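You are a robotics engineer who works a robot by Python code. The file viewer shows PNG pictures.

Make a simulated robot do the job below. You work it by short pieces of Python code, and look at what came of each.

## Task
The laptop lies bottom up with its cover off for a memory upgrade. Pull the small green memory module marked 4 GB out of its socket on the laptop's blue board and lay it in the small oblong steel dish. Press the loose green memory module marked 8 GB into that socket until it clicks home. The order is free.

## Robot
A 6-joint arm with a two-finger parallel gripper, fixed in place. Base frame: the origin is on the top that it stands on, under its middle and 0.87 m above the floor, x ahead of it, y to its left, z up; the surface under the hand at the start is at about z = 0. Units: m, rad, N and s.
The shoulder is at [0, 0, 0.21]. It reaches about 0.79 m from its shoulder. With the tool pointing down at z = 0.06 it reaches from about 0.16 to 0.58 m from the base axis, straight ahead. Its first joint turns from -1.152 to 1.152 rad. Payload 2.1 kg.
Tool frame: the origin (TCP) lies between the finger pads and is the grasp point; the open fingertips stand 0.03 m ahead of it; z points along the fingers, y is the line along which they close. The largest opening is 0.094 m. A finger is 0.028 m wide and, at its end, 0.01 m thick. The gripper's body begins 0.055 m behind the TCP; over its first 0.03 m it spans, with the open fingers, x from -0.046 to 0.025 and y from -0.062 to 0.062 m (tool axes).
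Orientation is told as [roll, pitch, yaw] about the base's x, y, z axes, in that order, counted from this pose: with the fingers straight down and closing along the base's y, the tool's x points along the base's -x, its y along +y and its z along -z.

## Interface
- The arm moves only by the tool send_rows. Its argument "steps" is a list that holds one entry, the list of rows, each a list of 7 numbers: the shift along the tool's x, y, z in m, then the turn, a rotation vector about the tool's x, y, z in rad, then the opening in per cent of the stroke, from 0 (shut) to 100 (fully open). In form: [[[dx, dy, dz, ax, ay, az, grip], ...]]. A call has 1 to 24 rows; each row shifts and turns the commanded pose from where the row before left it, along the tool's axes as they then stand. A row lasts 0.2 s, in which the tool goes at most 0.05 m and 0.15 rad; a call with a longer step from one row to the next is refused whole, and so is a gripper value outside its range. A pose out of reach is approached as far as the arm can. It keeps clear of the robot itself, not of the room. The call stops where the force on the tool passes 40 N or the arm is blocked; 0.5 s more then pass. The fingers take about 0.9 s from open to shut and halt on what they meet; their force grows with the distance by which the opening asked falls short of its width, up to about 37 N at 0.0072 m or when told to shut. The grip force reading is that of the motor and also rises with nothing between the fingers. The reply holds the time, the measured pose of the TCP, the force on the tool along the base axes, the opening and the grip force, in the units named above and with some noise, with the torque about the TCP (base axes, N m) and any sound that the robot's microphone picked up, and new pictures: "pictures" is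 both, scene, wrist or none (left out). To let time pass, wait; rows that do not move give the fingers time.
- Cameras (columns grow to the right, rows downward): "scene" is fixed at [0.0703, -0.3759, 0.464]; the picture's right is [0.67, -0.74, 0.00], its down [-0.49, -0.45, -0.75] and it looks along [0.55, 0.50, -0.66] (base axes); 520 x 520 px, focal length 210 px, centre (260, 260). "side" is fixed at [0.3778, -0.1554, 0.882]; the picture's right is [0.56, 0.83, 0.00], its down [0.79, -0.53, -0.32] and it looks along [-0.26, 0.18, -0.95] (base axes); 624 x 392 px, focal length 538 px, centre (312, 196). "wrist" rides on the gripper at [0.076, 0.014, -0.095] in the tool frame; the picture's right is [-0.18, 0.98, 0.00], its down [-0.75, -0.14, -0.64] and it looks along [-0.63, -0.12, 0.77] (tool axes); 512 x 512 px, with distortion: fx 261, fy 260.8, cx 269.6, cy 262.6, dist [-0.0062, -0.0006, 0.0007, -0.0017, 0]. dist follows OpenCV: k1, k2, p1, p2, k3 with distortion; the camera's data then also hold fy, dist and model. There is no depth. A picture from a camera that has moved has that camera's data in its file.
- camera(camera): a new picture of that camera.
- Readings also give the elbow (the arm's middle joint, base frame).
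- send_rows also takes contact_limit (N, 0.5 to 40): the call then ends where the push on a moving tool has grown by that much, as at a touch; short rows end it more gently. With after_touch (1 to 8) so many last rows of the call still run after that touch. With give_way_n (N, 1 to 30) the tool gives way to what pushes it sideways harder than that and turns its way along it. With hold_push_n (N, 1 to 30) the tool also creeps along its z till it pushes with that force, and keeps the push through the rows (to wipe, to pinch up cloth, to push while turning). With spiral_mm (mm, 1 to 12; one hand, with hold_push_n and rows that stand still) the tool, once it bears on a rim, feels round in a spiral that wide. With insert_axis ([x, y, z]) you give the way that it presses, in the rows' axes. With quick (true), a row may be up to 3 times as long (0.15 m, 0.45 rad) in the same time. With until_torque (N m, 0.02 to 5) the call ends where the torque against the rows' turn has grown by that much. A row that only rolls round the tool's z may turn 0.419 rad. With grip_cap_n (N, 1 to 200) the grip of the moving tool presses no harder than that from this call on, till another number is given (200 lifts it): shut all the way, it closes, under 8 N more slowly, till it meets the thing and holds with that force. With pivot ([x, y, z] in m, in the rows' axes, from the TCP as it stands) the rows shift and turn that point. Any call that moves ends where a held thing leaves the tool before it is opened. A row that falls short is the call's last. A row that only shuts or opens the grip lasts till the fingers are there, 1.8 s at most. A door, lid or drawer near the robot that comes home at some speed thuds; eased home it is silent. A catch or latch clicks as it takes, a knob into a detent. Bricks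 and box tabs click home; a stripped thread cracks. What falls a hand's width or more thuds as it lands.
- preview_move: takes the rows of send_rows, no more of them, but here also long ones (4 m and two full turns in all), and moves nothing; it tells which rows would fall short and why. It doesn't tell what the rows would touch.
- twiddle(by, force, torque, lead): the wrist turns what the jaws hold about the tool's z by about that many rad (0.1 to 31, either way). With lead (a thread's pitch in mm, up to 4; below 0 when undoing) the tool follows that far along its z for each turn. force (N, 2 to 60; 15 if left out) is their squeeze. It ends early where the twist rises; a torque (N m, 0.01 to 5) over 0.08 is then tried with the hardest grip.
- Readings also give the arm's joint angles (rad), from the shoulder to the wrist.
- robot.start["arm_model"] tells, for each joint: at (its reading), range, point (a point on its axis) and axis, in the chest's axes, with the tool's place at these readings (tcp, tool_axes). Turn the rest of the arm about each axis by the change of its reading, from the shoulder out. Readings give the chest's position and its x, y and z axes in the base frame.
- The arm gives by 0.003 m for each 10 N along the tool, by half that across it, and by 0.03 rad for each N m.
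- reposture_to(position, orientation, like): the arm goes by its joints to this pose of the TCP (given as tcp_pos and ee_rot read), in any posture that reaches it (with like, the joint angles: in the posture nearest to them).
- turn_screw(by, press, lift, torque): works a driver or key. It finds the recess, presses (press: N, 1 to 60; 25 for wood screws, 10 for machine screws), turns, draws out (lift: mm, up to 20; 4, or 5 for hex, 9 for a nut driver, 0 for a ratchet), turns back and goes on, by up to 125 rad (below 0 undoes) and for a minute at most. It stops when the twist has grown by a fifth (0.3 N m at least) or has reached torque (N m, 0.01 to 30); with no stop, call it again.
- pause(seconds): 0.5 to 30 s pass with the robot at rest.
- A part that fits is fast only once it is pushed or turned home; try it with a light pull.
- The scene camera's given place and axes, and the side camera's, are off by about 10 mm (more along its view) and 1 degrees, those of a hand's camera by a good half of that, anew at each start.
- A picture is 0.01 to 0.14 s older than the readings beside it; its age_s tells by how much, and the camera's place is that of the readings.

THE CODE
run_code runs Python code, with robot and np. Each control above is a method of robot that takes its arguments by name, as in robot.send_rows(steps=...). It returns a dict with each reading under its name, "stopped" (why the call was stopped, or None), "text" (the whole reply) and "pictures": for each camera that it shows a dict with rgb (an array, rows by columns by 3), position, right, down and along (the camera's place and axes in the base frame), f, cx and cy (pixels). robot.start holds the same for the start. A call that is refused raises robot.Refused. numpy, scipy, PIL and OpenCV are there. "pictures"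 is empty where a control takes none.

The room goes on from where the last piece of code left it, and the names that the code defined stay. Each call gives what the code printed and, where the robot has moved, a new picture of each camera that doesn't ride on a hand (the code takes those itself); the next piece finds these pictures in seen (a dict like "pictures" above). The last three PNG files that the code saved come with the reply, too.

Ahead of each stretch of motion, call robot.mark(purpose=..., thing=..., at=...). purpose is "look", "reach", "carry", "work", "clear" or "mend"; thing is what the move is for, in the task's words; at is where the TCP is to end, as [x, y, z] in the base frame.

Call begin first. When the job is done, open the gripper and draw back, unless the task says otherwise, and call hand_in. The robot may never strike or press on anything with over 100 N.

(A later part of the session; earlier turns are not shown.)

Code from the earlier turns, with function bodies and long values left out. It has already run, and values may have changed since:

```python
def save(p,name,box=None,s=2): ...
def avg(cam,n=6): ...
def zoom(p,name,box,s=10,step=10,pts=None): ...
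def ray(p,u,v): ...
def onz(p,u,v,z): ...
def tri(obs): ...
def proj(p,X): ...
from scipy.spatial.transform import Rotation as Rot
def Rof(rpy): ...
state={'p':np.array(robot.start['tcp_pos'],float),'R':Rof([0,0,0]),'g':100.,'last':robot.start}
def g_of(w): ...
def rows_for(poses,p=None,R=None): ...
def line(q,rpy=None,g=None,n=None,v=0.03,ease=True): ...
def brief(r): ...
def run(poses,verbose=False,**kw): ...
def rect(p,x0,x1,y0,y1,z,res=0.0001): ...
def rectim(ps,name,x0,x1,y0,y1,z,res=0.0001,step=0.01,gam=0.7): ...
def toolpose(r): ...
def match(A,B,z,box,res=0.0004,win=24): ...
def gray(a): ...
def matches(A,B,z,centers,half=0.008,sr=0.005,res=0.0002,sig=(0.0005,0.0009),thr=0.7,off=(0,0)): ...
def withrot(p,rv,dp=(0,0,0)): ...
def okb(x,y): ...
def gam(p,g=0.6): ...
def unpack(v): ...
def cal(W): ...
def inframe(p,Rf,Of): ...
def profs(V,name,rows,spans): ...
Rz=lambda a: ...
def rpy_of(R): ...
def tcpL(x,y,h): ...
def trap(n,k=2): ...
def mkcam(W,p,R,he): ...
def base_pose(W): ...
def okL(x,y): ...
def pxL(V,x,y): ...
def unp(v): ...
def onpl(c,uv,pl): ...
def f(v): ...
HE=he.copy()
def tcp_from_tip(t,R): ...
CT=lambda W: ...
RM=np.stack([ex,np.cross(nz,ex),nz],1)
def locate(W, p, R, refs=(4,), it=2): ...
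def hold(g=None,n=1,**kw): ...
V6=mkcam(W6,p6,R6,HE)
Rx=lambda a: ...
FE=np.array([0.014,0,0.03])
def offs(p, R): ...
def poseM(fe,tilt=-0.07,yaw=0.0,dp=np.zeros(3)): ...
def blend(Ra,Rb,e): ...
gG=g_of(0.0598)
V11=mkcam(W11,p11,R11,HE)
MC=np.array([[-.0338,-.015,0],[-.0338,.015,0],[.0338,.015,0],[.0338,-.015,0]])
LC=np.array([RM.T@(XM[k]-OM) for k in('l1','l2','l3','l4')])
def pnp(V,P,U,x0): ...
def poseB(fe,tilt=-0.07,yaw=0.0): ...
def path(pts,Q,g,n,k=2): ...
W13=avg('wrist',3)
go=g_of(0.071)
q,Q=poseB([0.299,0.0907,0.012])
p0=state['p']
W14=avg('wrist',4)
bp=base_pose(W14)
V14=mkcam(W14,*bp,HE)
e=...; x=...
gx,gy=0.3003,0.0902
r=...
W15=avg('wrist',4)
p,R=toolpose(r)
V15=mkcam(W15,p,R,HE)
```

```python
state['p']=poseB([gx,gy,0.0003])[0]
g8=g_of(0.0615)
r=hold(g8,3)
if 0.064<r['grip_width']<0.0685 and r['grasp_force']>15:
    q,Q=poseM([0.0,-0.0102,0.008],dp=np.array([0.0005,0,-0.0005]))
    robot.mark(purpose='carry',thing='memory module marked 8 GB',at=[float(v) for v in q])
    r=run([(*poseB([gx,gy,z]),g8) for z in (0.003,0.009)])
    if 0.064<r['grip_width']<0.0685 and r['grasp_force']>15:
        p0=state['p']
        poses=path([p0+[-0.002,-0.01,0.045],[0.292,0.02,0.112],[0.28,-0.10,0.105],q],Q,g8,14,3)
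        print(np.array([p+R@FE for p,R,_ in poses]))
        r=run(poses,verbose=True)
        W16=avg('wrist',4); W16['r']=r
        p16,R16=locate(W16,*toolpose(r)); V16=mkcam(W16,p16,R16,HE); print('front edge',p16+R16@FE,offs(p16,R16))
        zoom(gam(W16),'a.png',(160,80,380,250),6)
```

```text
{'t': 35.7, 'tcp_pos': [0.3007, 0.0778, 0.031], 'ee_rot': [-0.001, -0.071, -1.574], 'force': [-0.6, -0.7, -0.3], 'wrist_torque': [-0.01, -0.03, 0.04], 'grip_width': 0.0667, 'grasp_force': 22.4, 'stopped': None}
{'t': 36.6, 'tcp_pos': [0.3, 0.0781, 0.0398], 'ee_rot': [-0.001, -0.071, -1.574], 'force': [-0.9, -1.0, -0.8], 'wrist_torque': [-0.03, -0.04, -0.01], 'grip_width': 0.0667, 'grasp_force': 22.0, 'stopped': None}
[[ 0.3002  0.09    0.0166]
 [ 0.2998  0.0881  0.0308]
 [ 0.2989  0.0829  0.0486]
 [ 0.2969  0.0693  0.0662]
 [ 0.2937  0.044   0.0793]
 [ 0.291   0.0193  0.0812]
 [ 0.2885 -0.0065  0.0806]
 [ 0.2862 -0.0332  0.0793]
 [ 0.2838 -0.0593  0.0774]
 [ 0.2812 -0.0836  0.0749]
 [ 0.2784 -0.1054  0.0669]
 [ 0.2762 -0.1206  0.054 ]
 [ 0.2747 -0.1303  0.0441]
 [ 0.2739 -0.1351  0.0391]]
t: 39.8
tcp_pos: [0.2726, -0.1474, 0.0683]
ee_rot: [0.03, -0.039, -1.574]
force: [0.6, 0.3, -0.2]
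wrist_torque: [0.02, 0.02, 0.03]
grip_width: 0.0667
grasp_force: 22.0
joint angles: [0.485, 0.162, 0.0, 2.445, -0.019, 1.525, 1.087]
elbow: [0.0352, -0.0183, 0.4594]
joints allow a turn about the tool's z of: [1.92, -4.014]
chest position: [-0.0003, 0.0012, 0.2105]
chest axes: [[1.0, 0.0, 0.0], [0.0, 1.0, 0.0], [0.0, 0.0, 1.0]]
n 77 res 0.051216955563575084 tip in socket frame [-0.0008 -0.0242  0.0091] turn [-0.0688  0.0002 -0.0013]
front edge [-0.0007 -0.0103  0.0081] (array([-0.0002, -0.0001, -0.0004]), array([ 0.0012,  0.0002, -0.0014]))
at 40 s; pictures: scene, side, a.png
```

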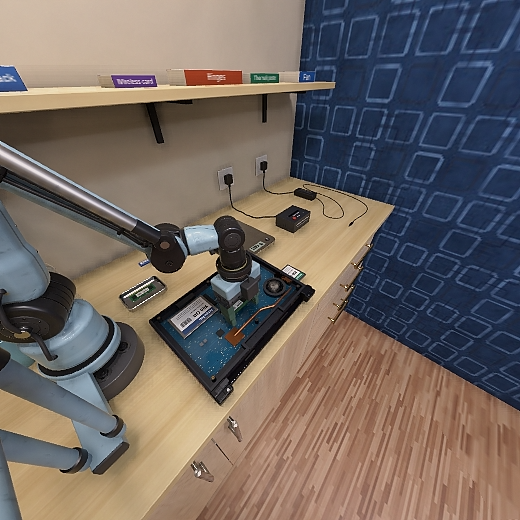

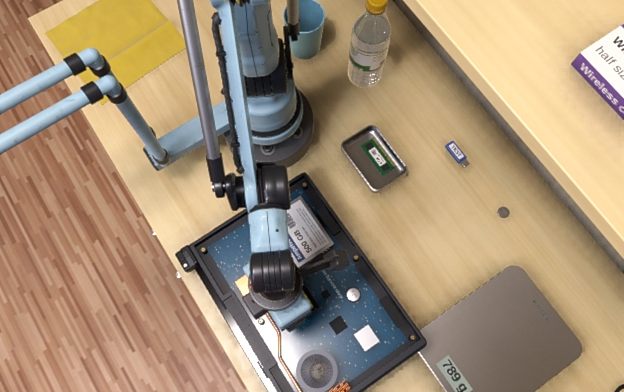

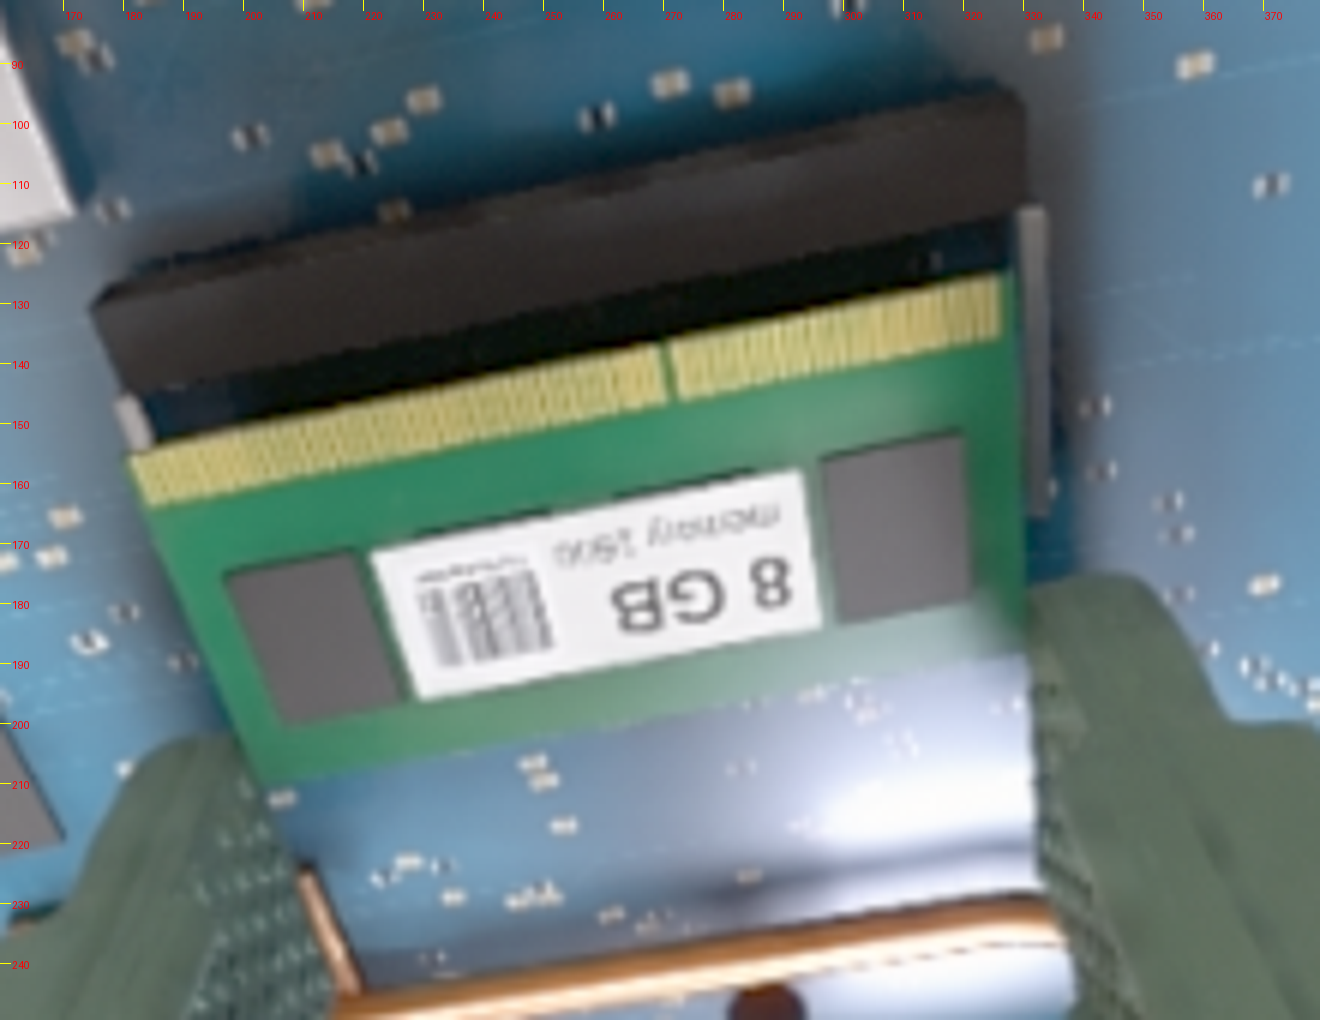

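```python
U8=[(202.3,210.2),(179.2,155),(328.5,124.5),(330.7,188.3),(229,196.3),(221,171.2),(293.3,157.3),(296.5,183.8)]
x,e=pnp(V16,np.vstack([MC,LC]),U8,[0,0,0,0,0,.01]); print(x,e)
rectim([V6,V11,V16],'b.png',-0.045,0.045,-0.025,0.025,[0,0.0107,x[5]],res=0.0001)
```

```text
[-0.0068  0.0009 -0.0018 -0.0008 -0.0002  0.0098] 0.20906291924545442
at 40 s; pictures: b.png
```

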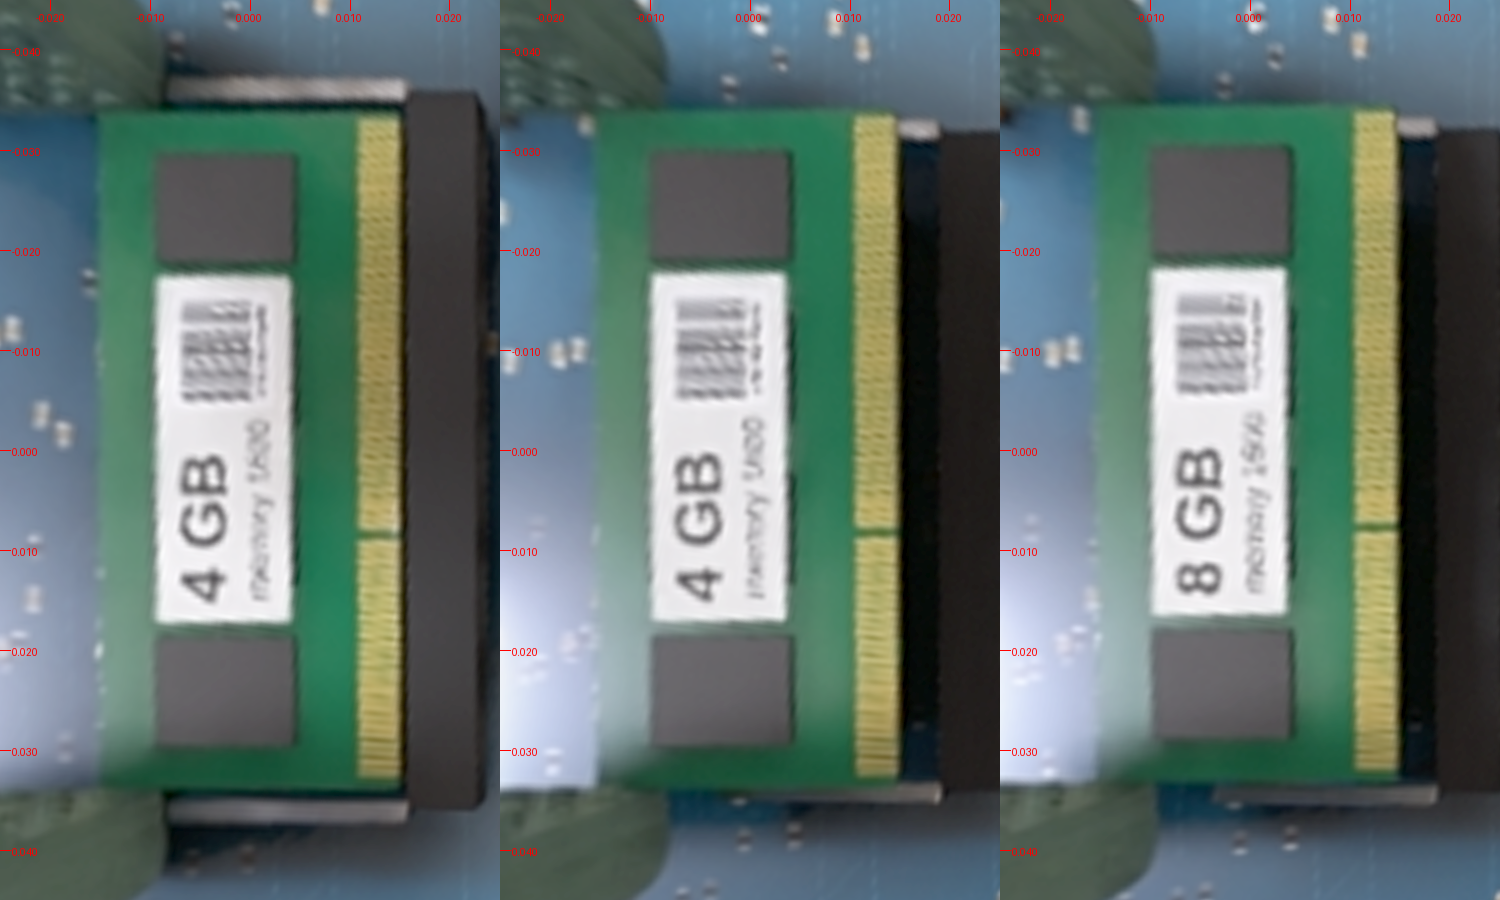

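```python
mT=R16.T@(x[3:]-p16); mR=R16.T@Rot.from_rotvec(x[:3]).as_matrix()
p0=state['p'].copy(); Q=state['R']
robot.mark(purpose='work',thing='memory module marked 8 GB',at=[float(v) for v in p0+RM@np.array([0.0008,0,-0.0105])])
r=run([(p0+RM@np.array([0.0008,-0.0001,-0.0063])*e,Q,g8) for e in (0.4,0.75,1)])
def look():
    W=avg('wrist',4); p,R=locate(W,*toolpose(state['last'])); V=mkcam(W,p,R,HE)
    print('module',p+R@mT,Rot.from_matrix(R@mR).as_rotvec(),'FE',p+R@FE); return W,V,p,R
W17,V17,p17,R17=look()
zoom(gam(W17),'a.png',(160,80,380,250),6)
```

```text
{'t': 40.6, 'tcp_pos': [0.2741, -0.1477, 0.0627], 'ee_rot': [0.031, -0.039, -1.573], 'force': [0.1, 0.4, -0.7], 'wrist_torque': [-0.01, 0.03, 0.03], 'grip_width': 0.0667, 'grasp_force': 22.1, 'stopped': None}
n 75 res 0.05172108460189406 tip in socket frame [ 0.0002 -0.0248  0.0026] turn [-0.0695  0.0005 -0.0021]
module [ 0.0003 -0.0008  0.0033] [-0.0074  0.0011 -0.0025] FE [ 0.0003 -0.0108  0.0016]
at 41 s; pictures: scene, side, a.png
```

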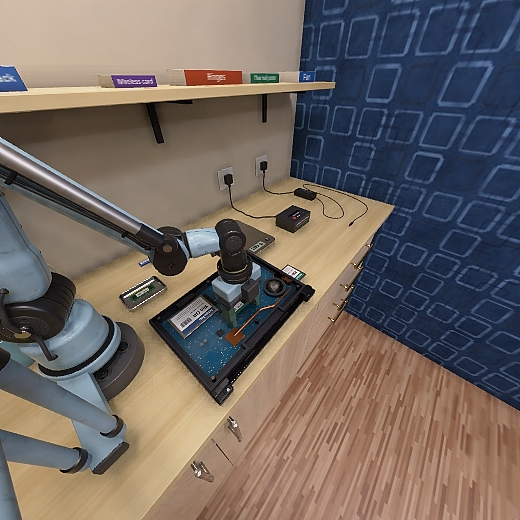

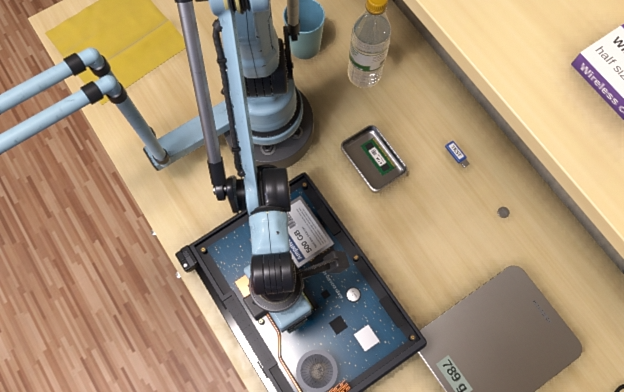

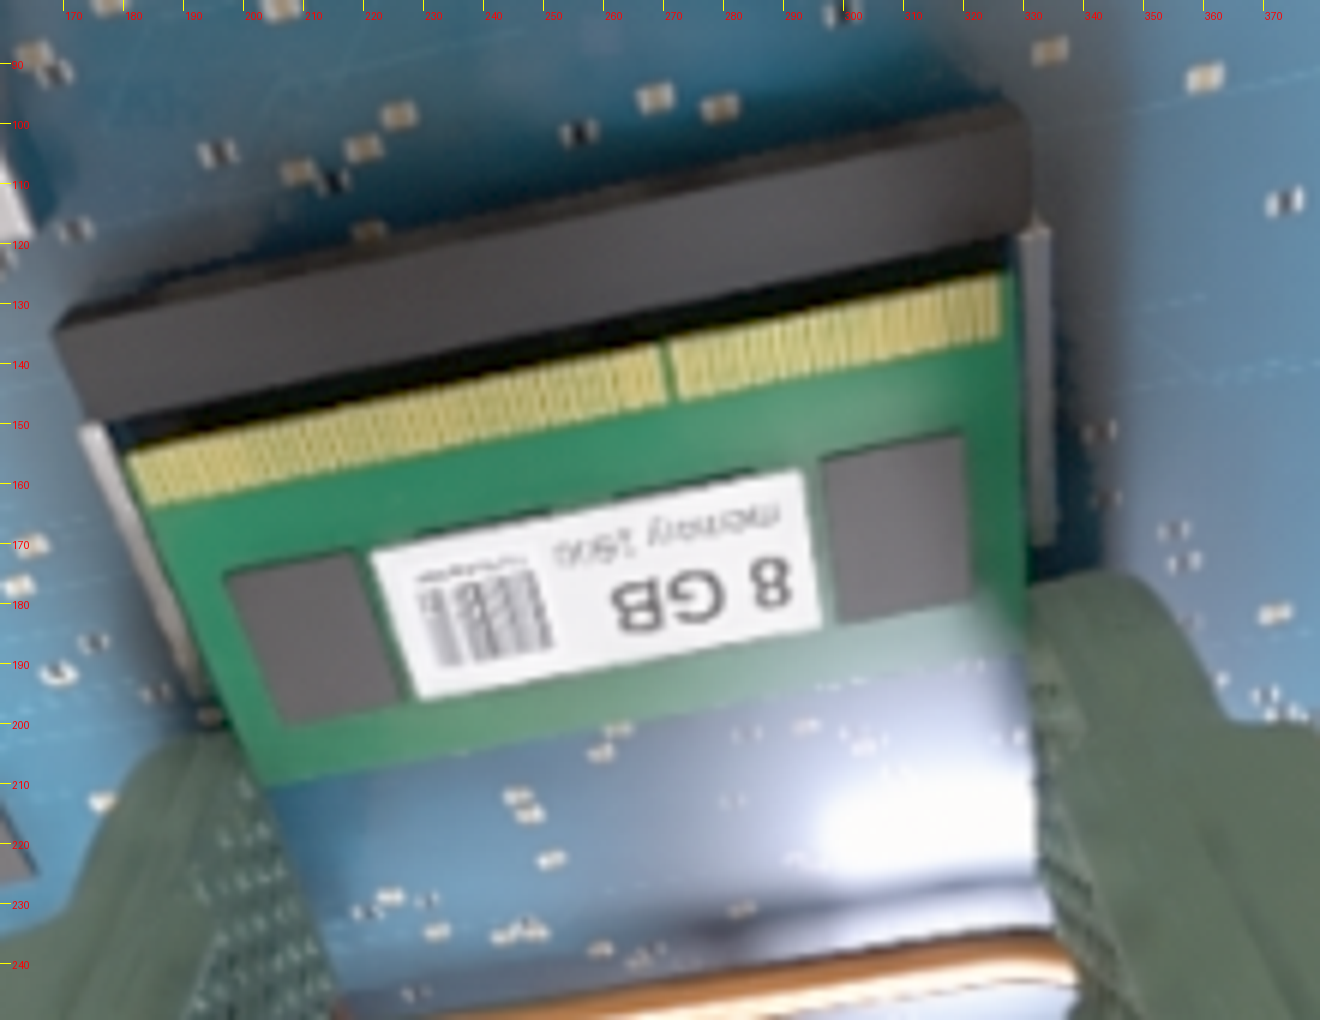

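```python
pP=state['p'].copy()
def PP(dz): return pP+RM@np.array([-0.0002,0.0005,dz])
r=run([(PP(dz),Q,g8) for dz in (-0.0012,-0.0025,-0.0036,-0.0045,-0.0053,-0.0053,-0.0053)],verbose=True)
W18,V18,p18,R18=look()
rectim([V6,V18],'b.png',-0.045,0.045,-0.03,0.03,0,res=0.0001)
```

```text
t: 42.1
tcp_pos: [0.2733, -0.1486, 0.059]
ee_rot: [0.034, -0.039, -1.571]
force: [0.1, -1.6, 7.2]
mean force: [-0.4, -0.78, 7.42]
wrist_torque: [0.03, -0.04, 0.0]
grip_width: 0.0667
grasp_force: 21.7
joint angles: [0.482, 0.206, 0.0, 2.496, -0.019, 1.525, 1.091]
elbow: [0.0457, -0.0239, 0.4534]
joints allow a turn about the tool's z of: [1.92, -4.014]
chest position: [-0.0003, 0.0012, 0.2105]
chest axes: [[1.0, 0.0, 0.0001], [0.0, 1.0, 0.0], [-0.0001, 0.0, 1.0]]
heard: snap
n 73 res 0.06288901955630877 tip in socket frame [-0.0001 -0.0238 -0.0008] turn [-0.0697 -0.0003 -0.0019]
module [-0.      0.0002 -0.0001] [-0.0077  0.0003 -0.0023] FE [-0.     -0.0098 -0.0017]
at 42 s; pictures: scene, side, b.png
```

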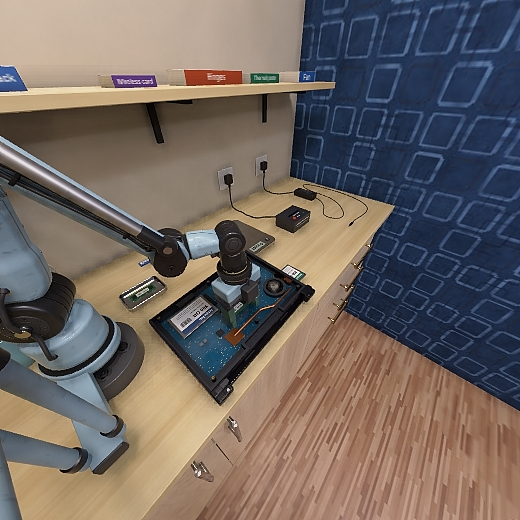

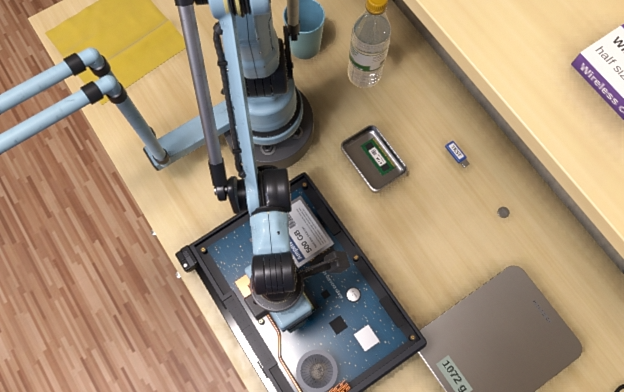

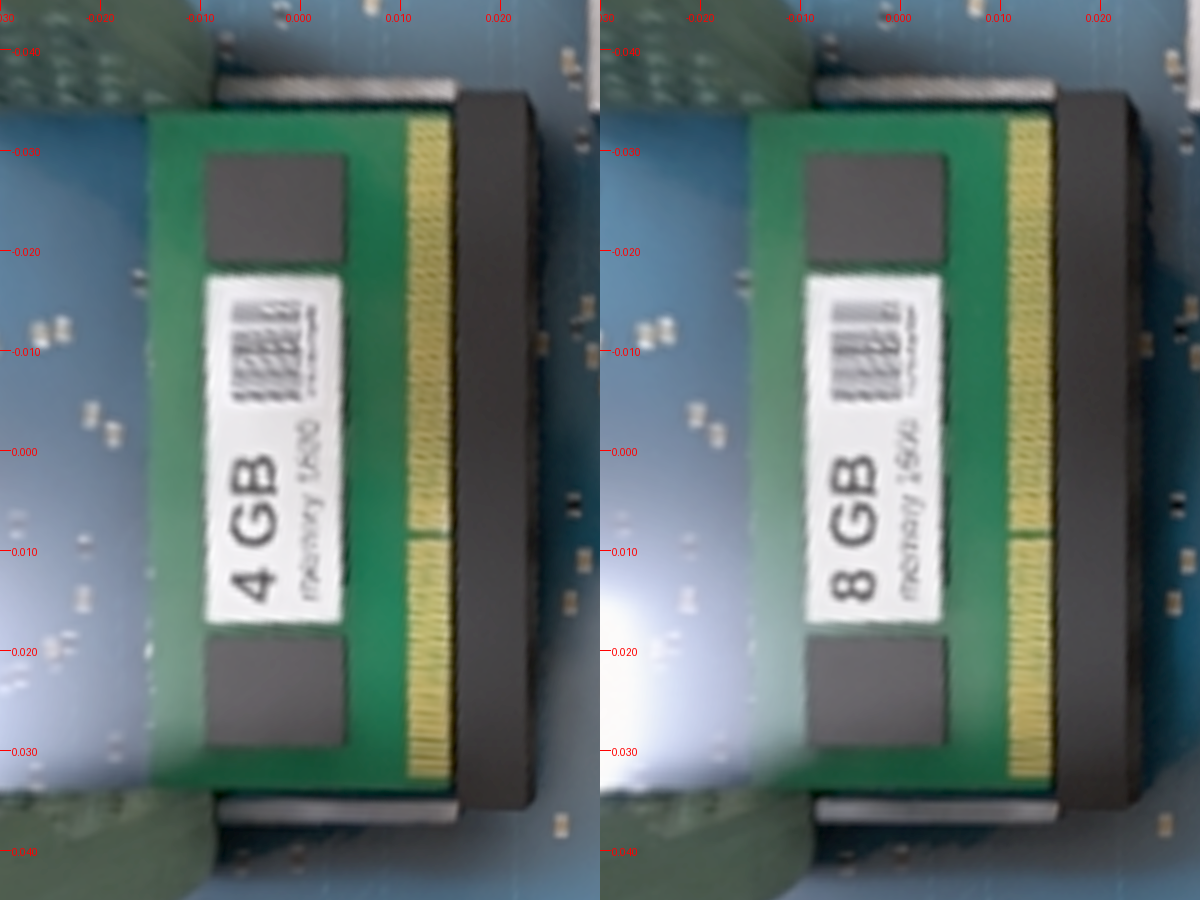

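```python
robot.mark(purpose='work',thing='memory module marked 8 GB',at=[float(v) for v in PP(-0.0023)])
r=run([(PP(dz),Q,g8) for dz in (-0.004,-0.003,-0.0023,-0.0023,-0.0023,-0.0023)],verbose=True)
W19,V19,p19,R19=look()
```

```text
t: 43.4
tcp_pos: [0.2733, -0.1486, 0.0592]
ee_rot: [0.032, -0.041, -1.574]
force: [-0.2, 0.0, -3.6]
mean force: [-0.06, 0.3, -3.13]
wrist_torque: [-0.07, -0.02, -0.02]
grip_width: 0.0667
grasp_force: 22.1
joint angles: [0.48, 0.204, 0.0, 2.496, -0.021, 1.524, 1.093]
elbow: [0.0456, -0.0216, 0.4535]
joints allow a turn about the tool's z of: [1.92, -4.014]
chest position: [-0.0003, 0.0012, 0.2105]
chest axes: [[1.0, 0.0, 0.0], [0.0, 1.0, 0.0], [0.0, 0.0, 1.0]]
n 74 res 0.061112095536458355 tip in socket frame [-0.     -0.0239 -0.0007] turn [-0.0711  0.0005 -0.002 ]
module [-0.      0.0001 -0.    ] [-0.0091  0.001  -0.0024] FE [-0.     -0.0099 -0.0017]
at 43 s; pictures: scene, side
```

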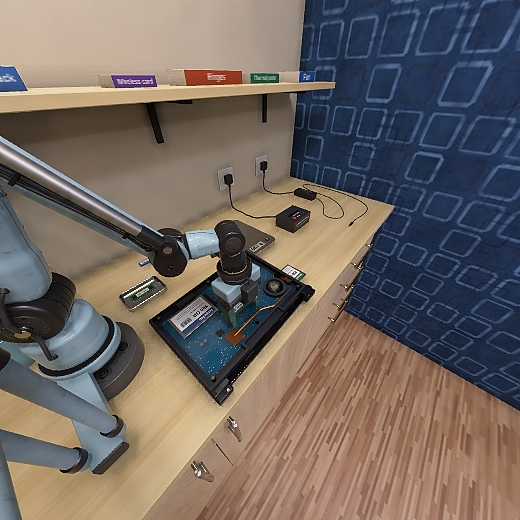

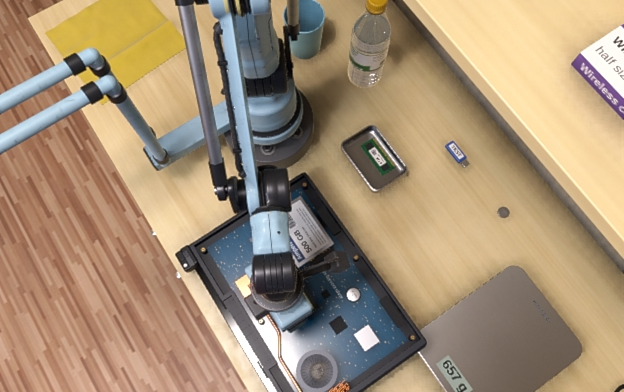

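```python
qe=PP(-0.003)+np.array([0,0,0.11])
robot.mark(purpose='clear',thing='memory module marked 8 GB',at=[float(v) for v in qe])
r=run([(PP(-0.003),Q,g_of(0.075))]*3); print([l for l in r['text'].split('\n') if 'heard' in l])
if r['grip_width']>0.071:
    r=run(line(qe,None,100,n=6),verbose=True)
W20=avg('wrist',4); p20,R20=locate(W20,*toolpose(r)); V20=mkcam(W20,p20,R20,HE)
save(W20,'w.png')
rectim([V6,V20],'b.png',-0.045,0.045,-0.03,0.03,0,res=0.0001)
SI20=avg('side',3); save(SI20,'side.png',(170,110,540,392),3.5)
```

```text
{'t': 45.2, 'tcp_pos': [0.2738, -0.1465, 0.0604], 'ee_rot': [0.032, -0.038, -1.572], 'force': [-0.1, 0.9, -0.2], 'wrist_torque': [0.04, -0.01, -0.01], 'grip_width': 0.0746, 'grasp_force': 0.1, 'stopped': None}
[]
t: 46.9
tcp_pos: [0.274, -0.1478, 0.17]
ee_rot: [0.032, -0.038, -1.572]
force: [-0.4, -0.1, 0.0]
wrist_torque: [0.0, -0.02, 0.0]
grip_width: 0.0932
grasp_force: 0.0
joint angles: [0.482, -0.119, 0.0, 1.953, -0.019, 1.525, 1.091]
elbow: [-0.0253, 0.014, 0.4571]
joints allow a turn about the tool's z of: [1.92, -4.014]
chest position: [-0.0003, 0.0012, 0.2105]
chest axes: [[1.0, 0.0, 0.0], [0.0, 1.0, 0.0], [0.0, 0.0, 1.0]]
n 79 res 0.06691930242030253 tip in socket frame [ 0.0043 -0.0206  0.1092] turn [-0.0686 -0.0004 -0.0018]
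at 47 s; pictures: scene, side, w.png, b.png, side.png
```

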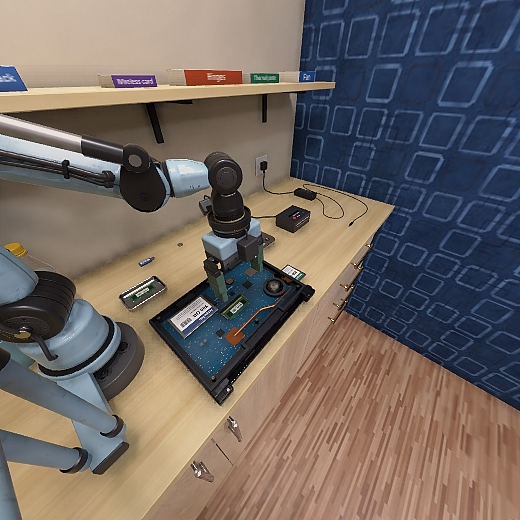

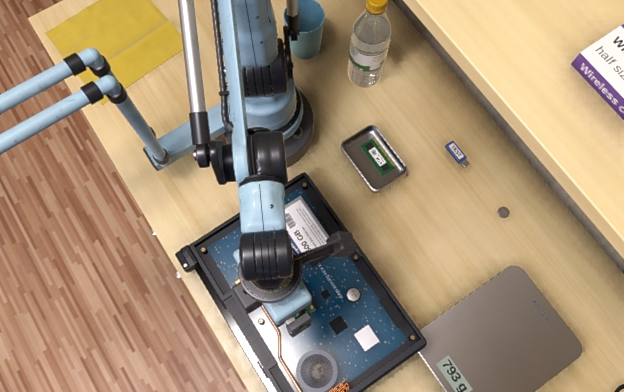

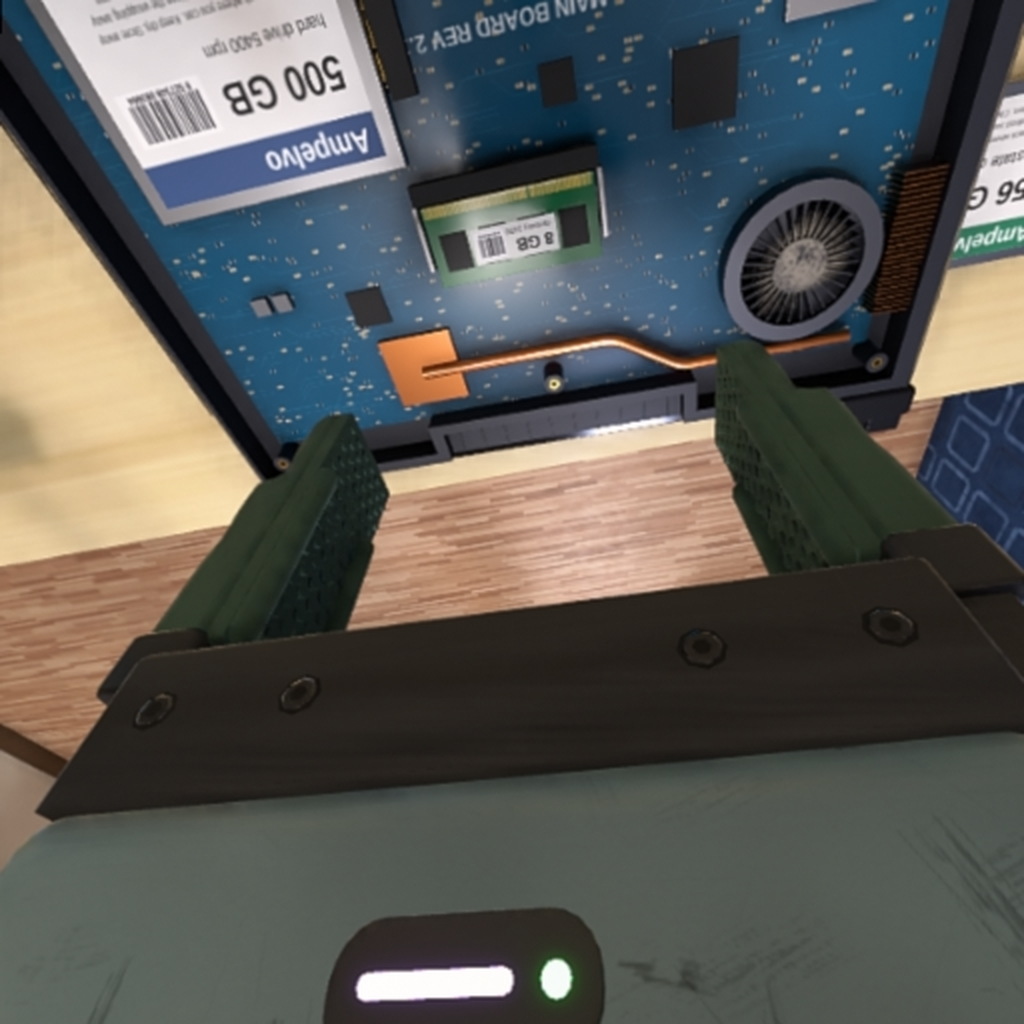

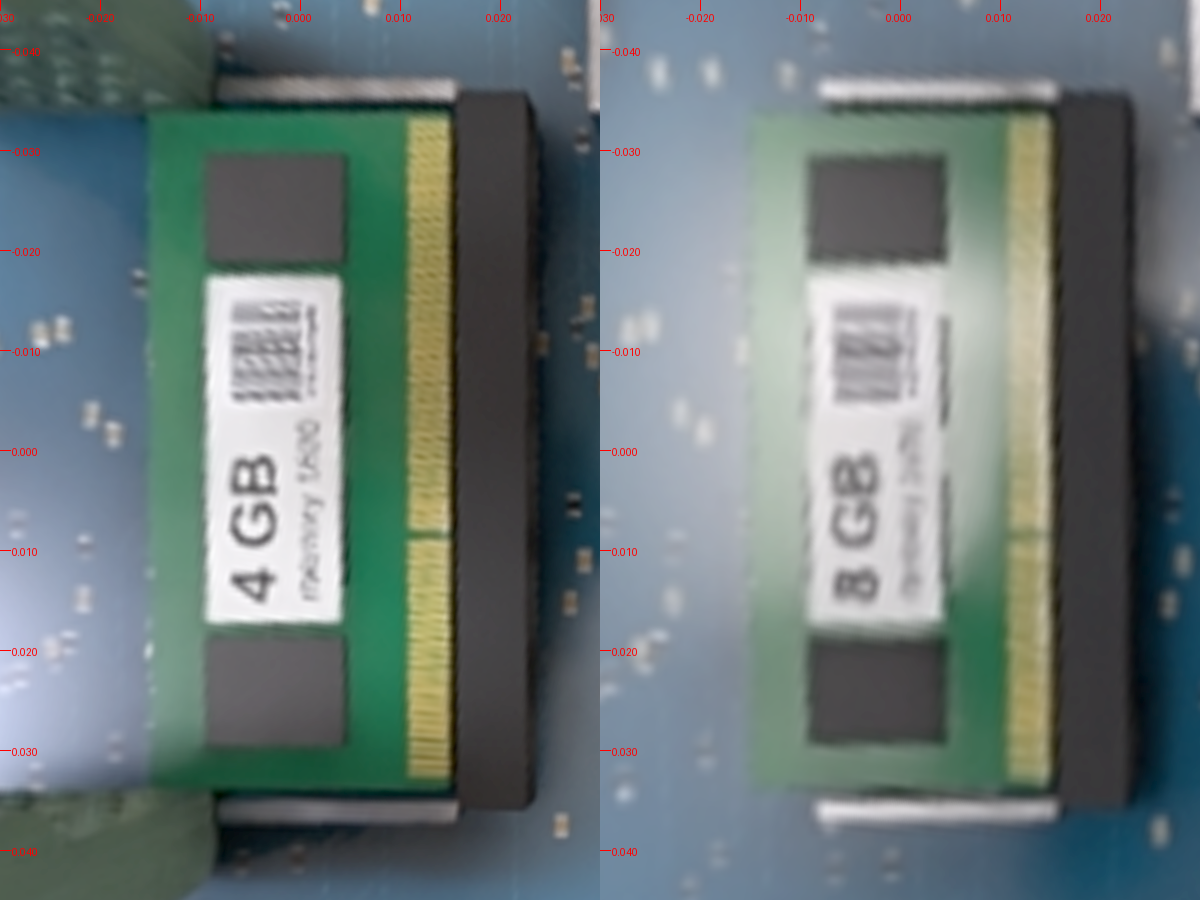

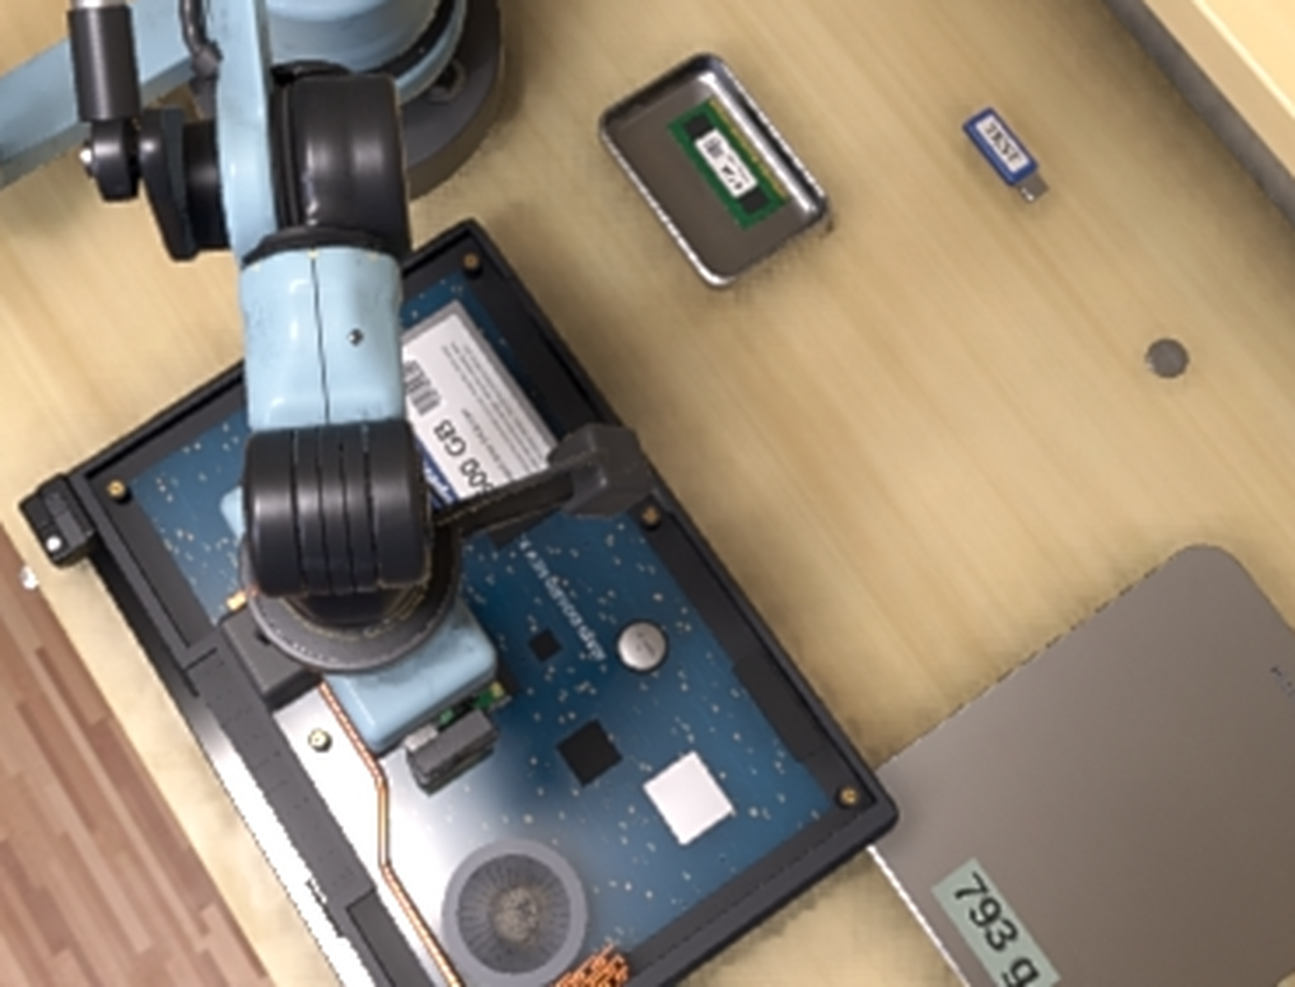

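Request:
hand_in()

```text
Handed in.
```

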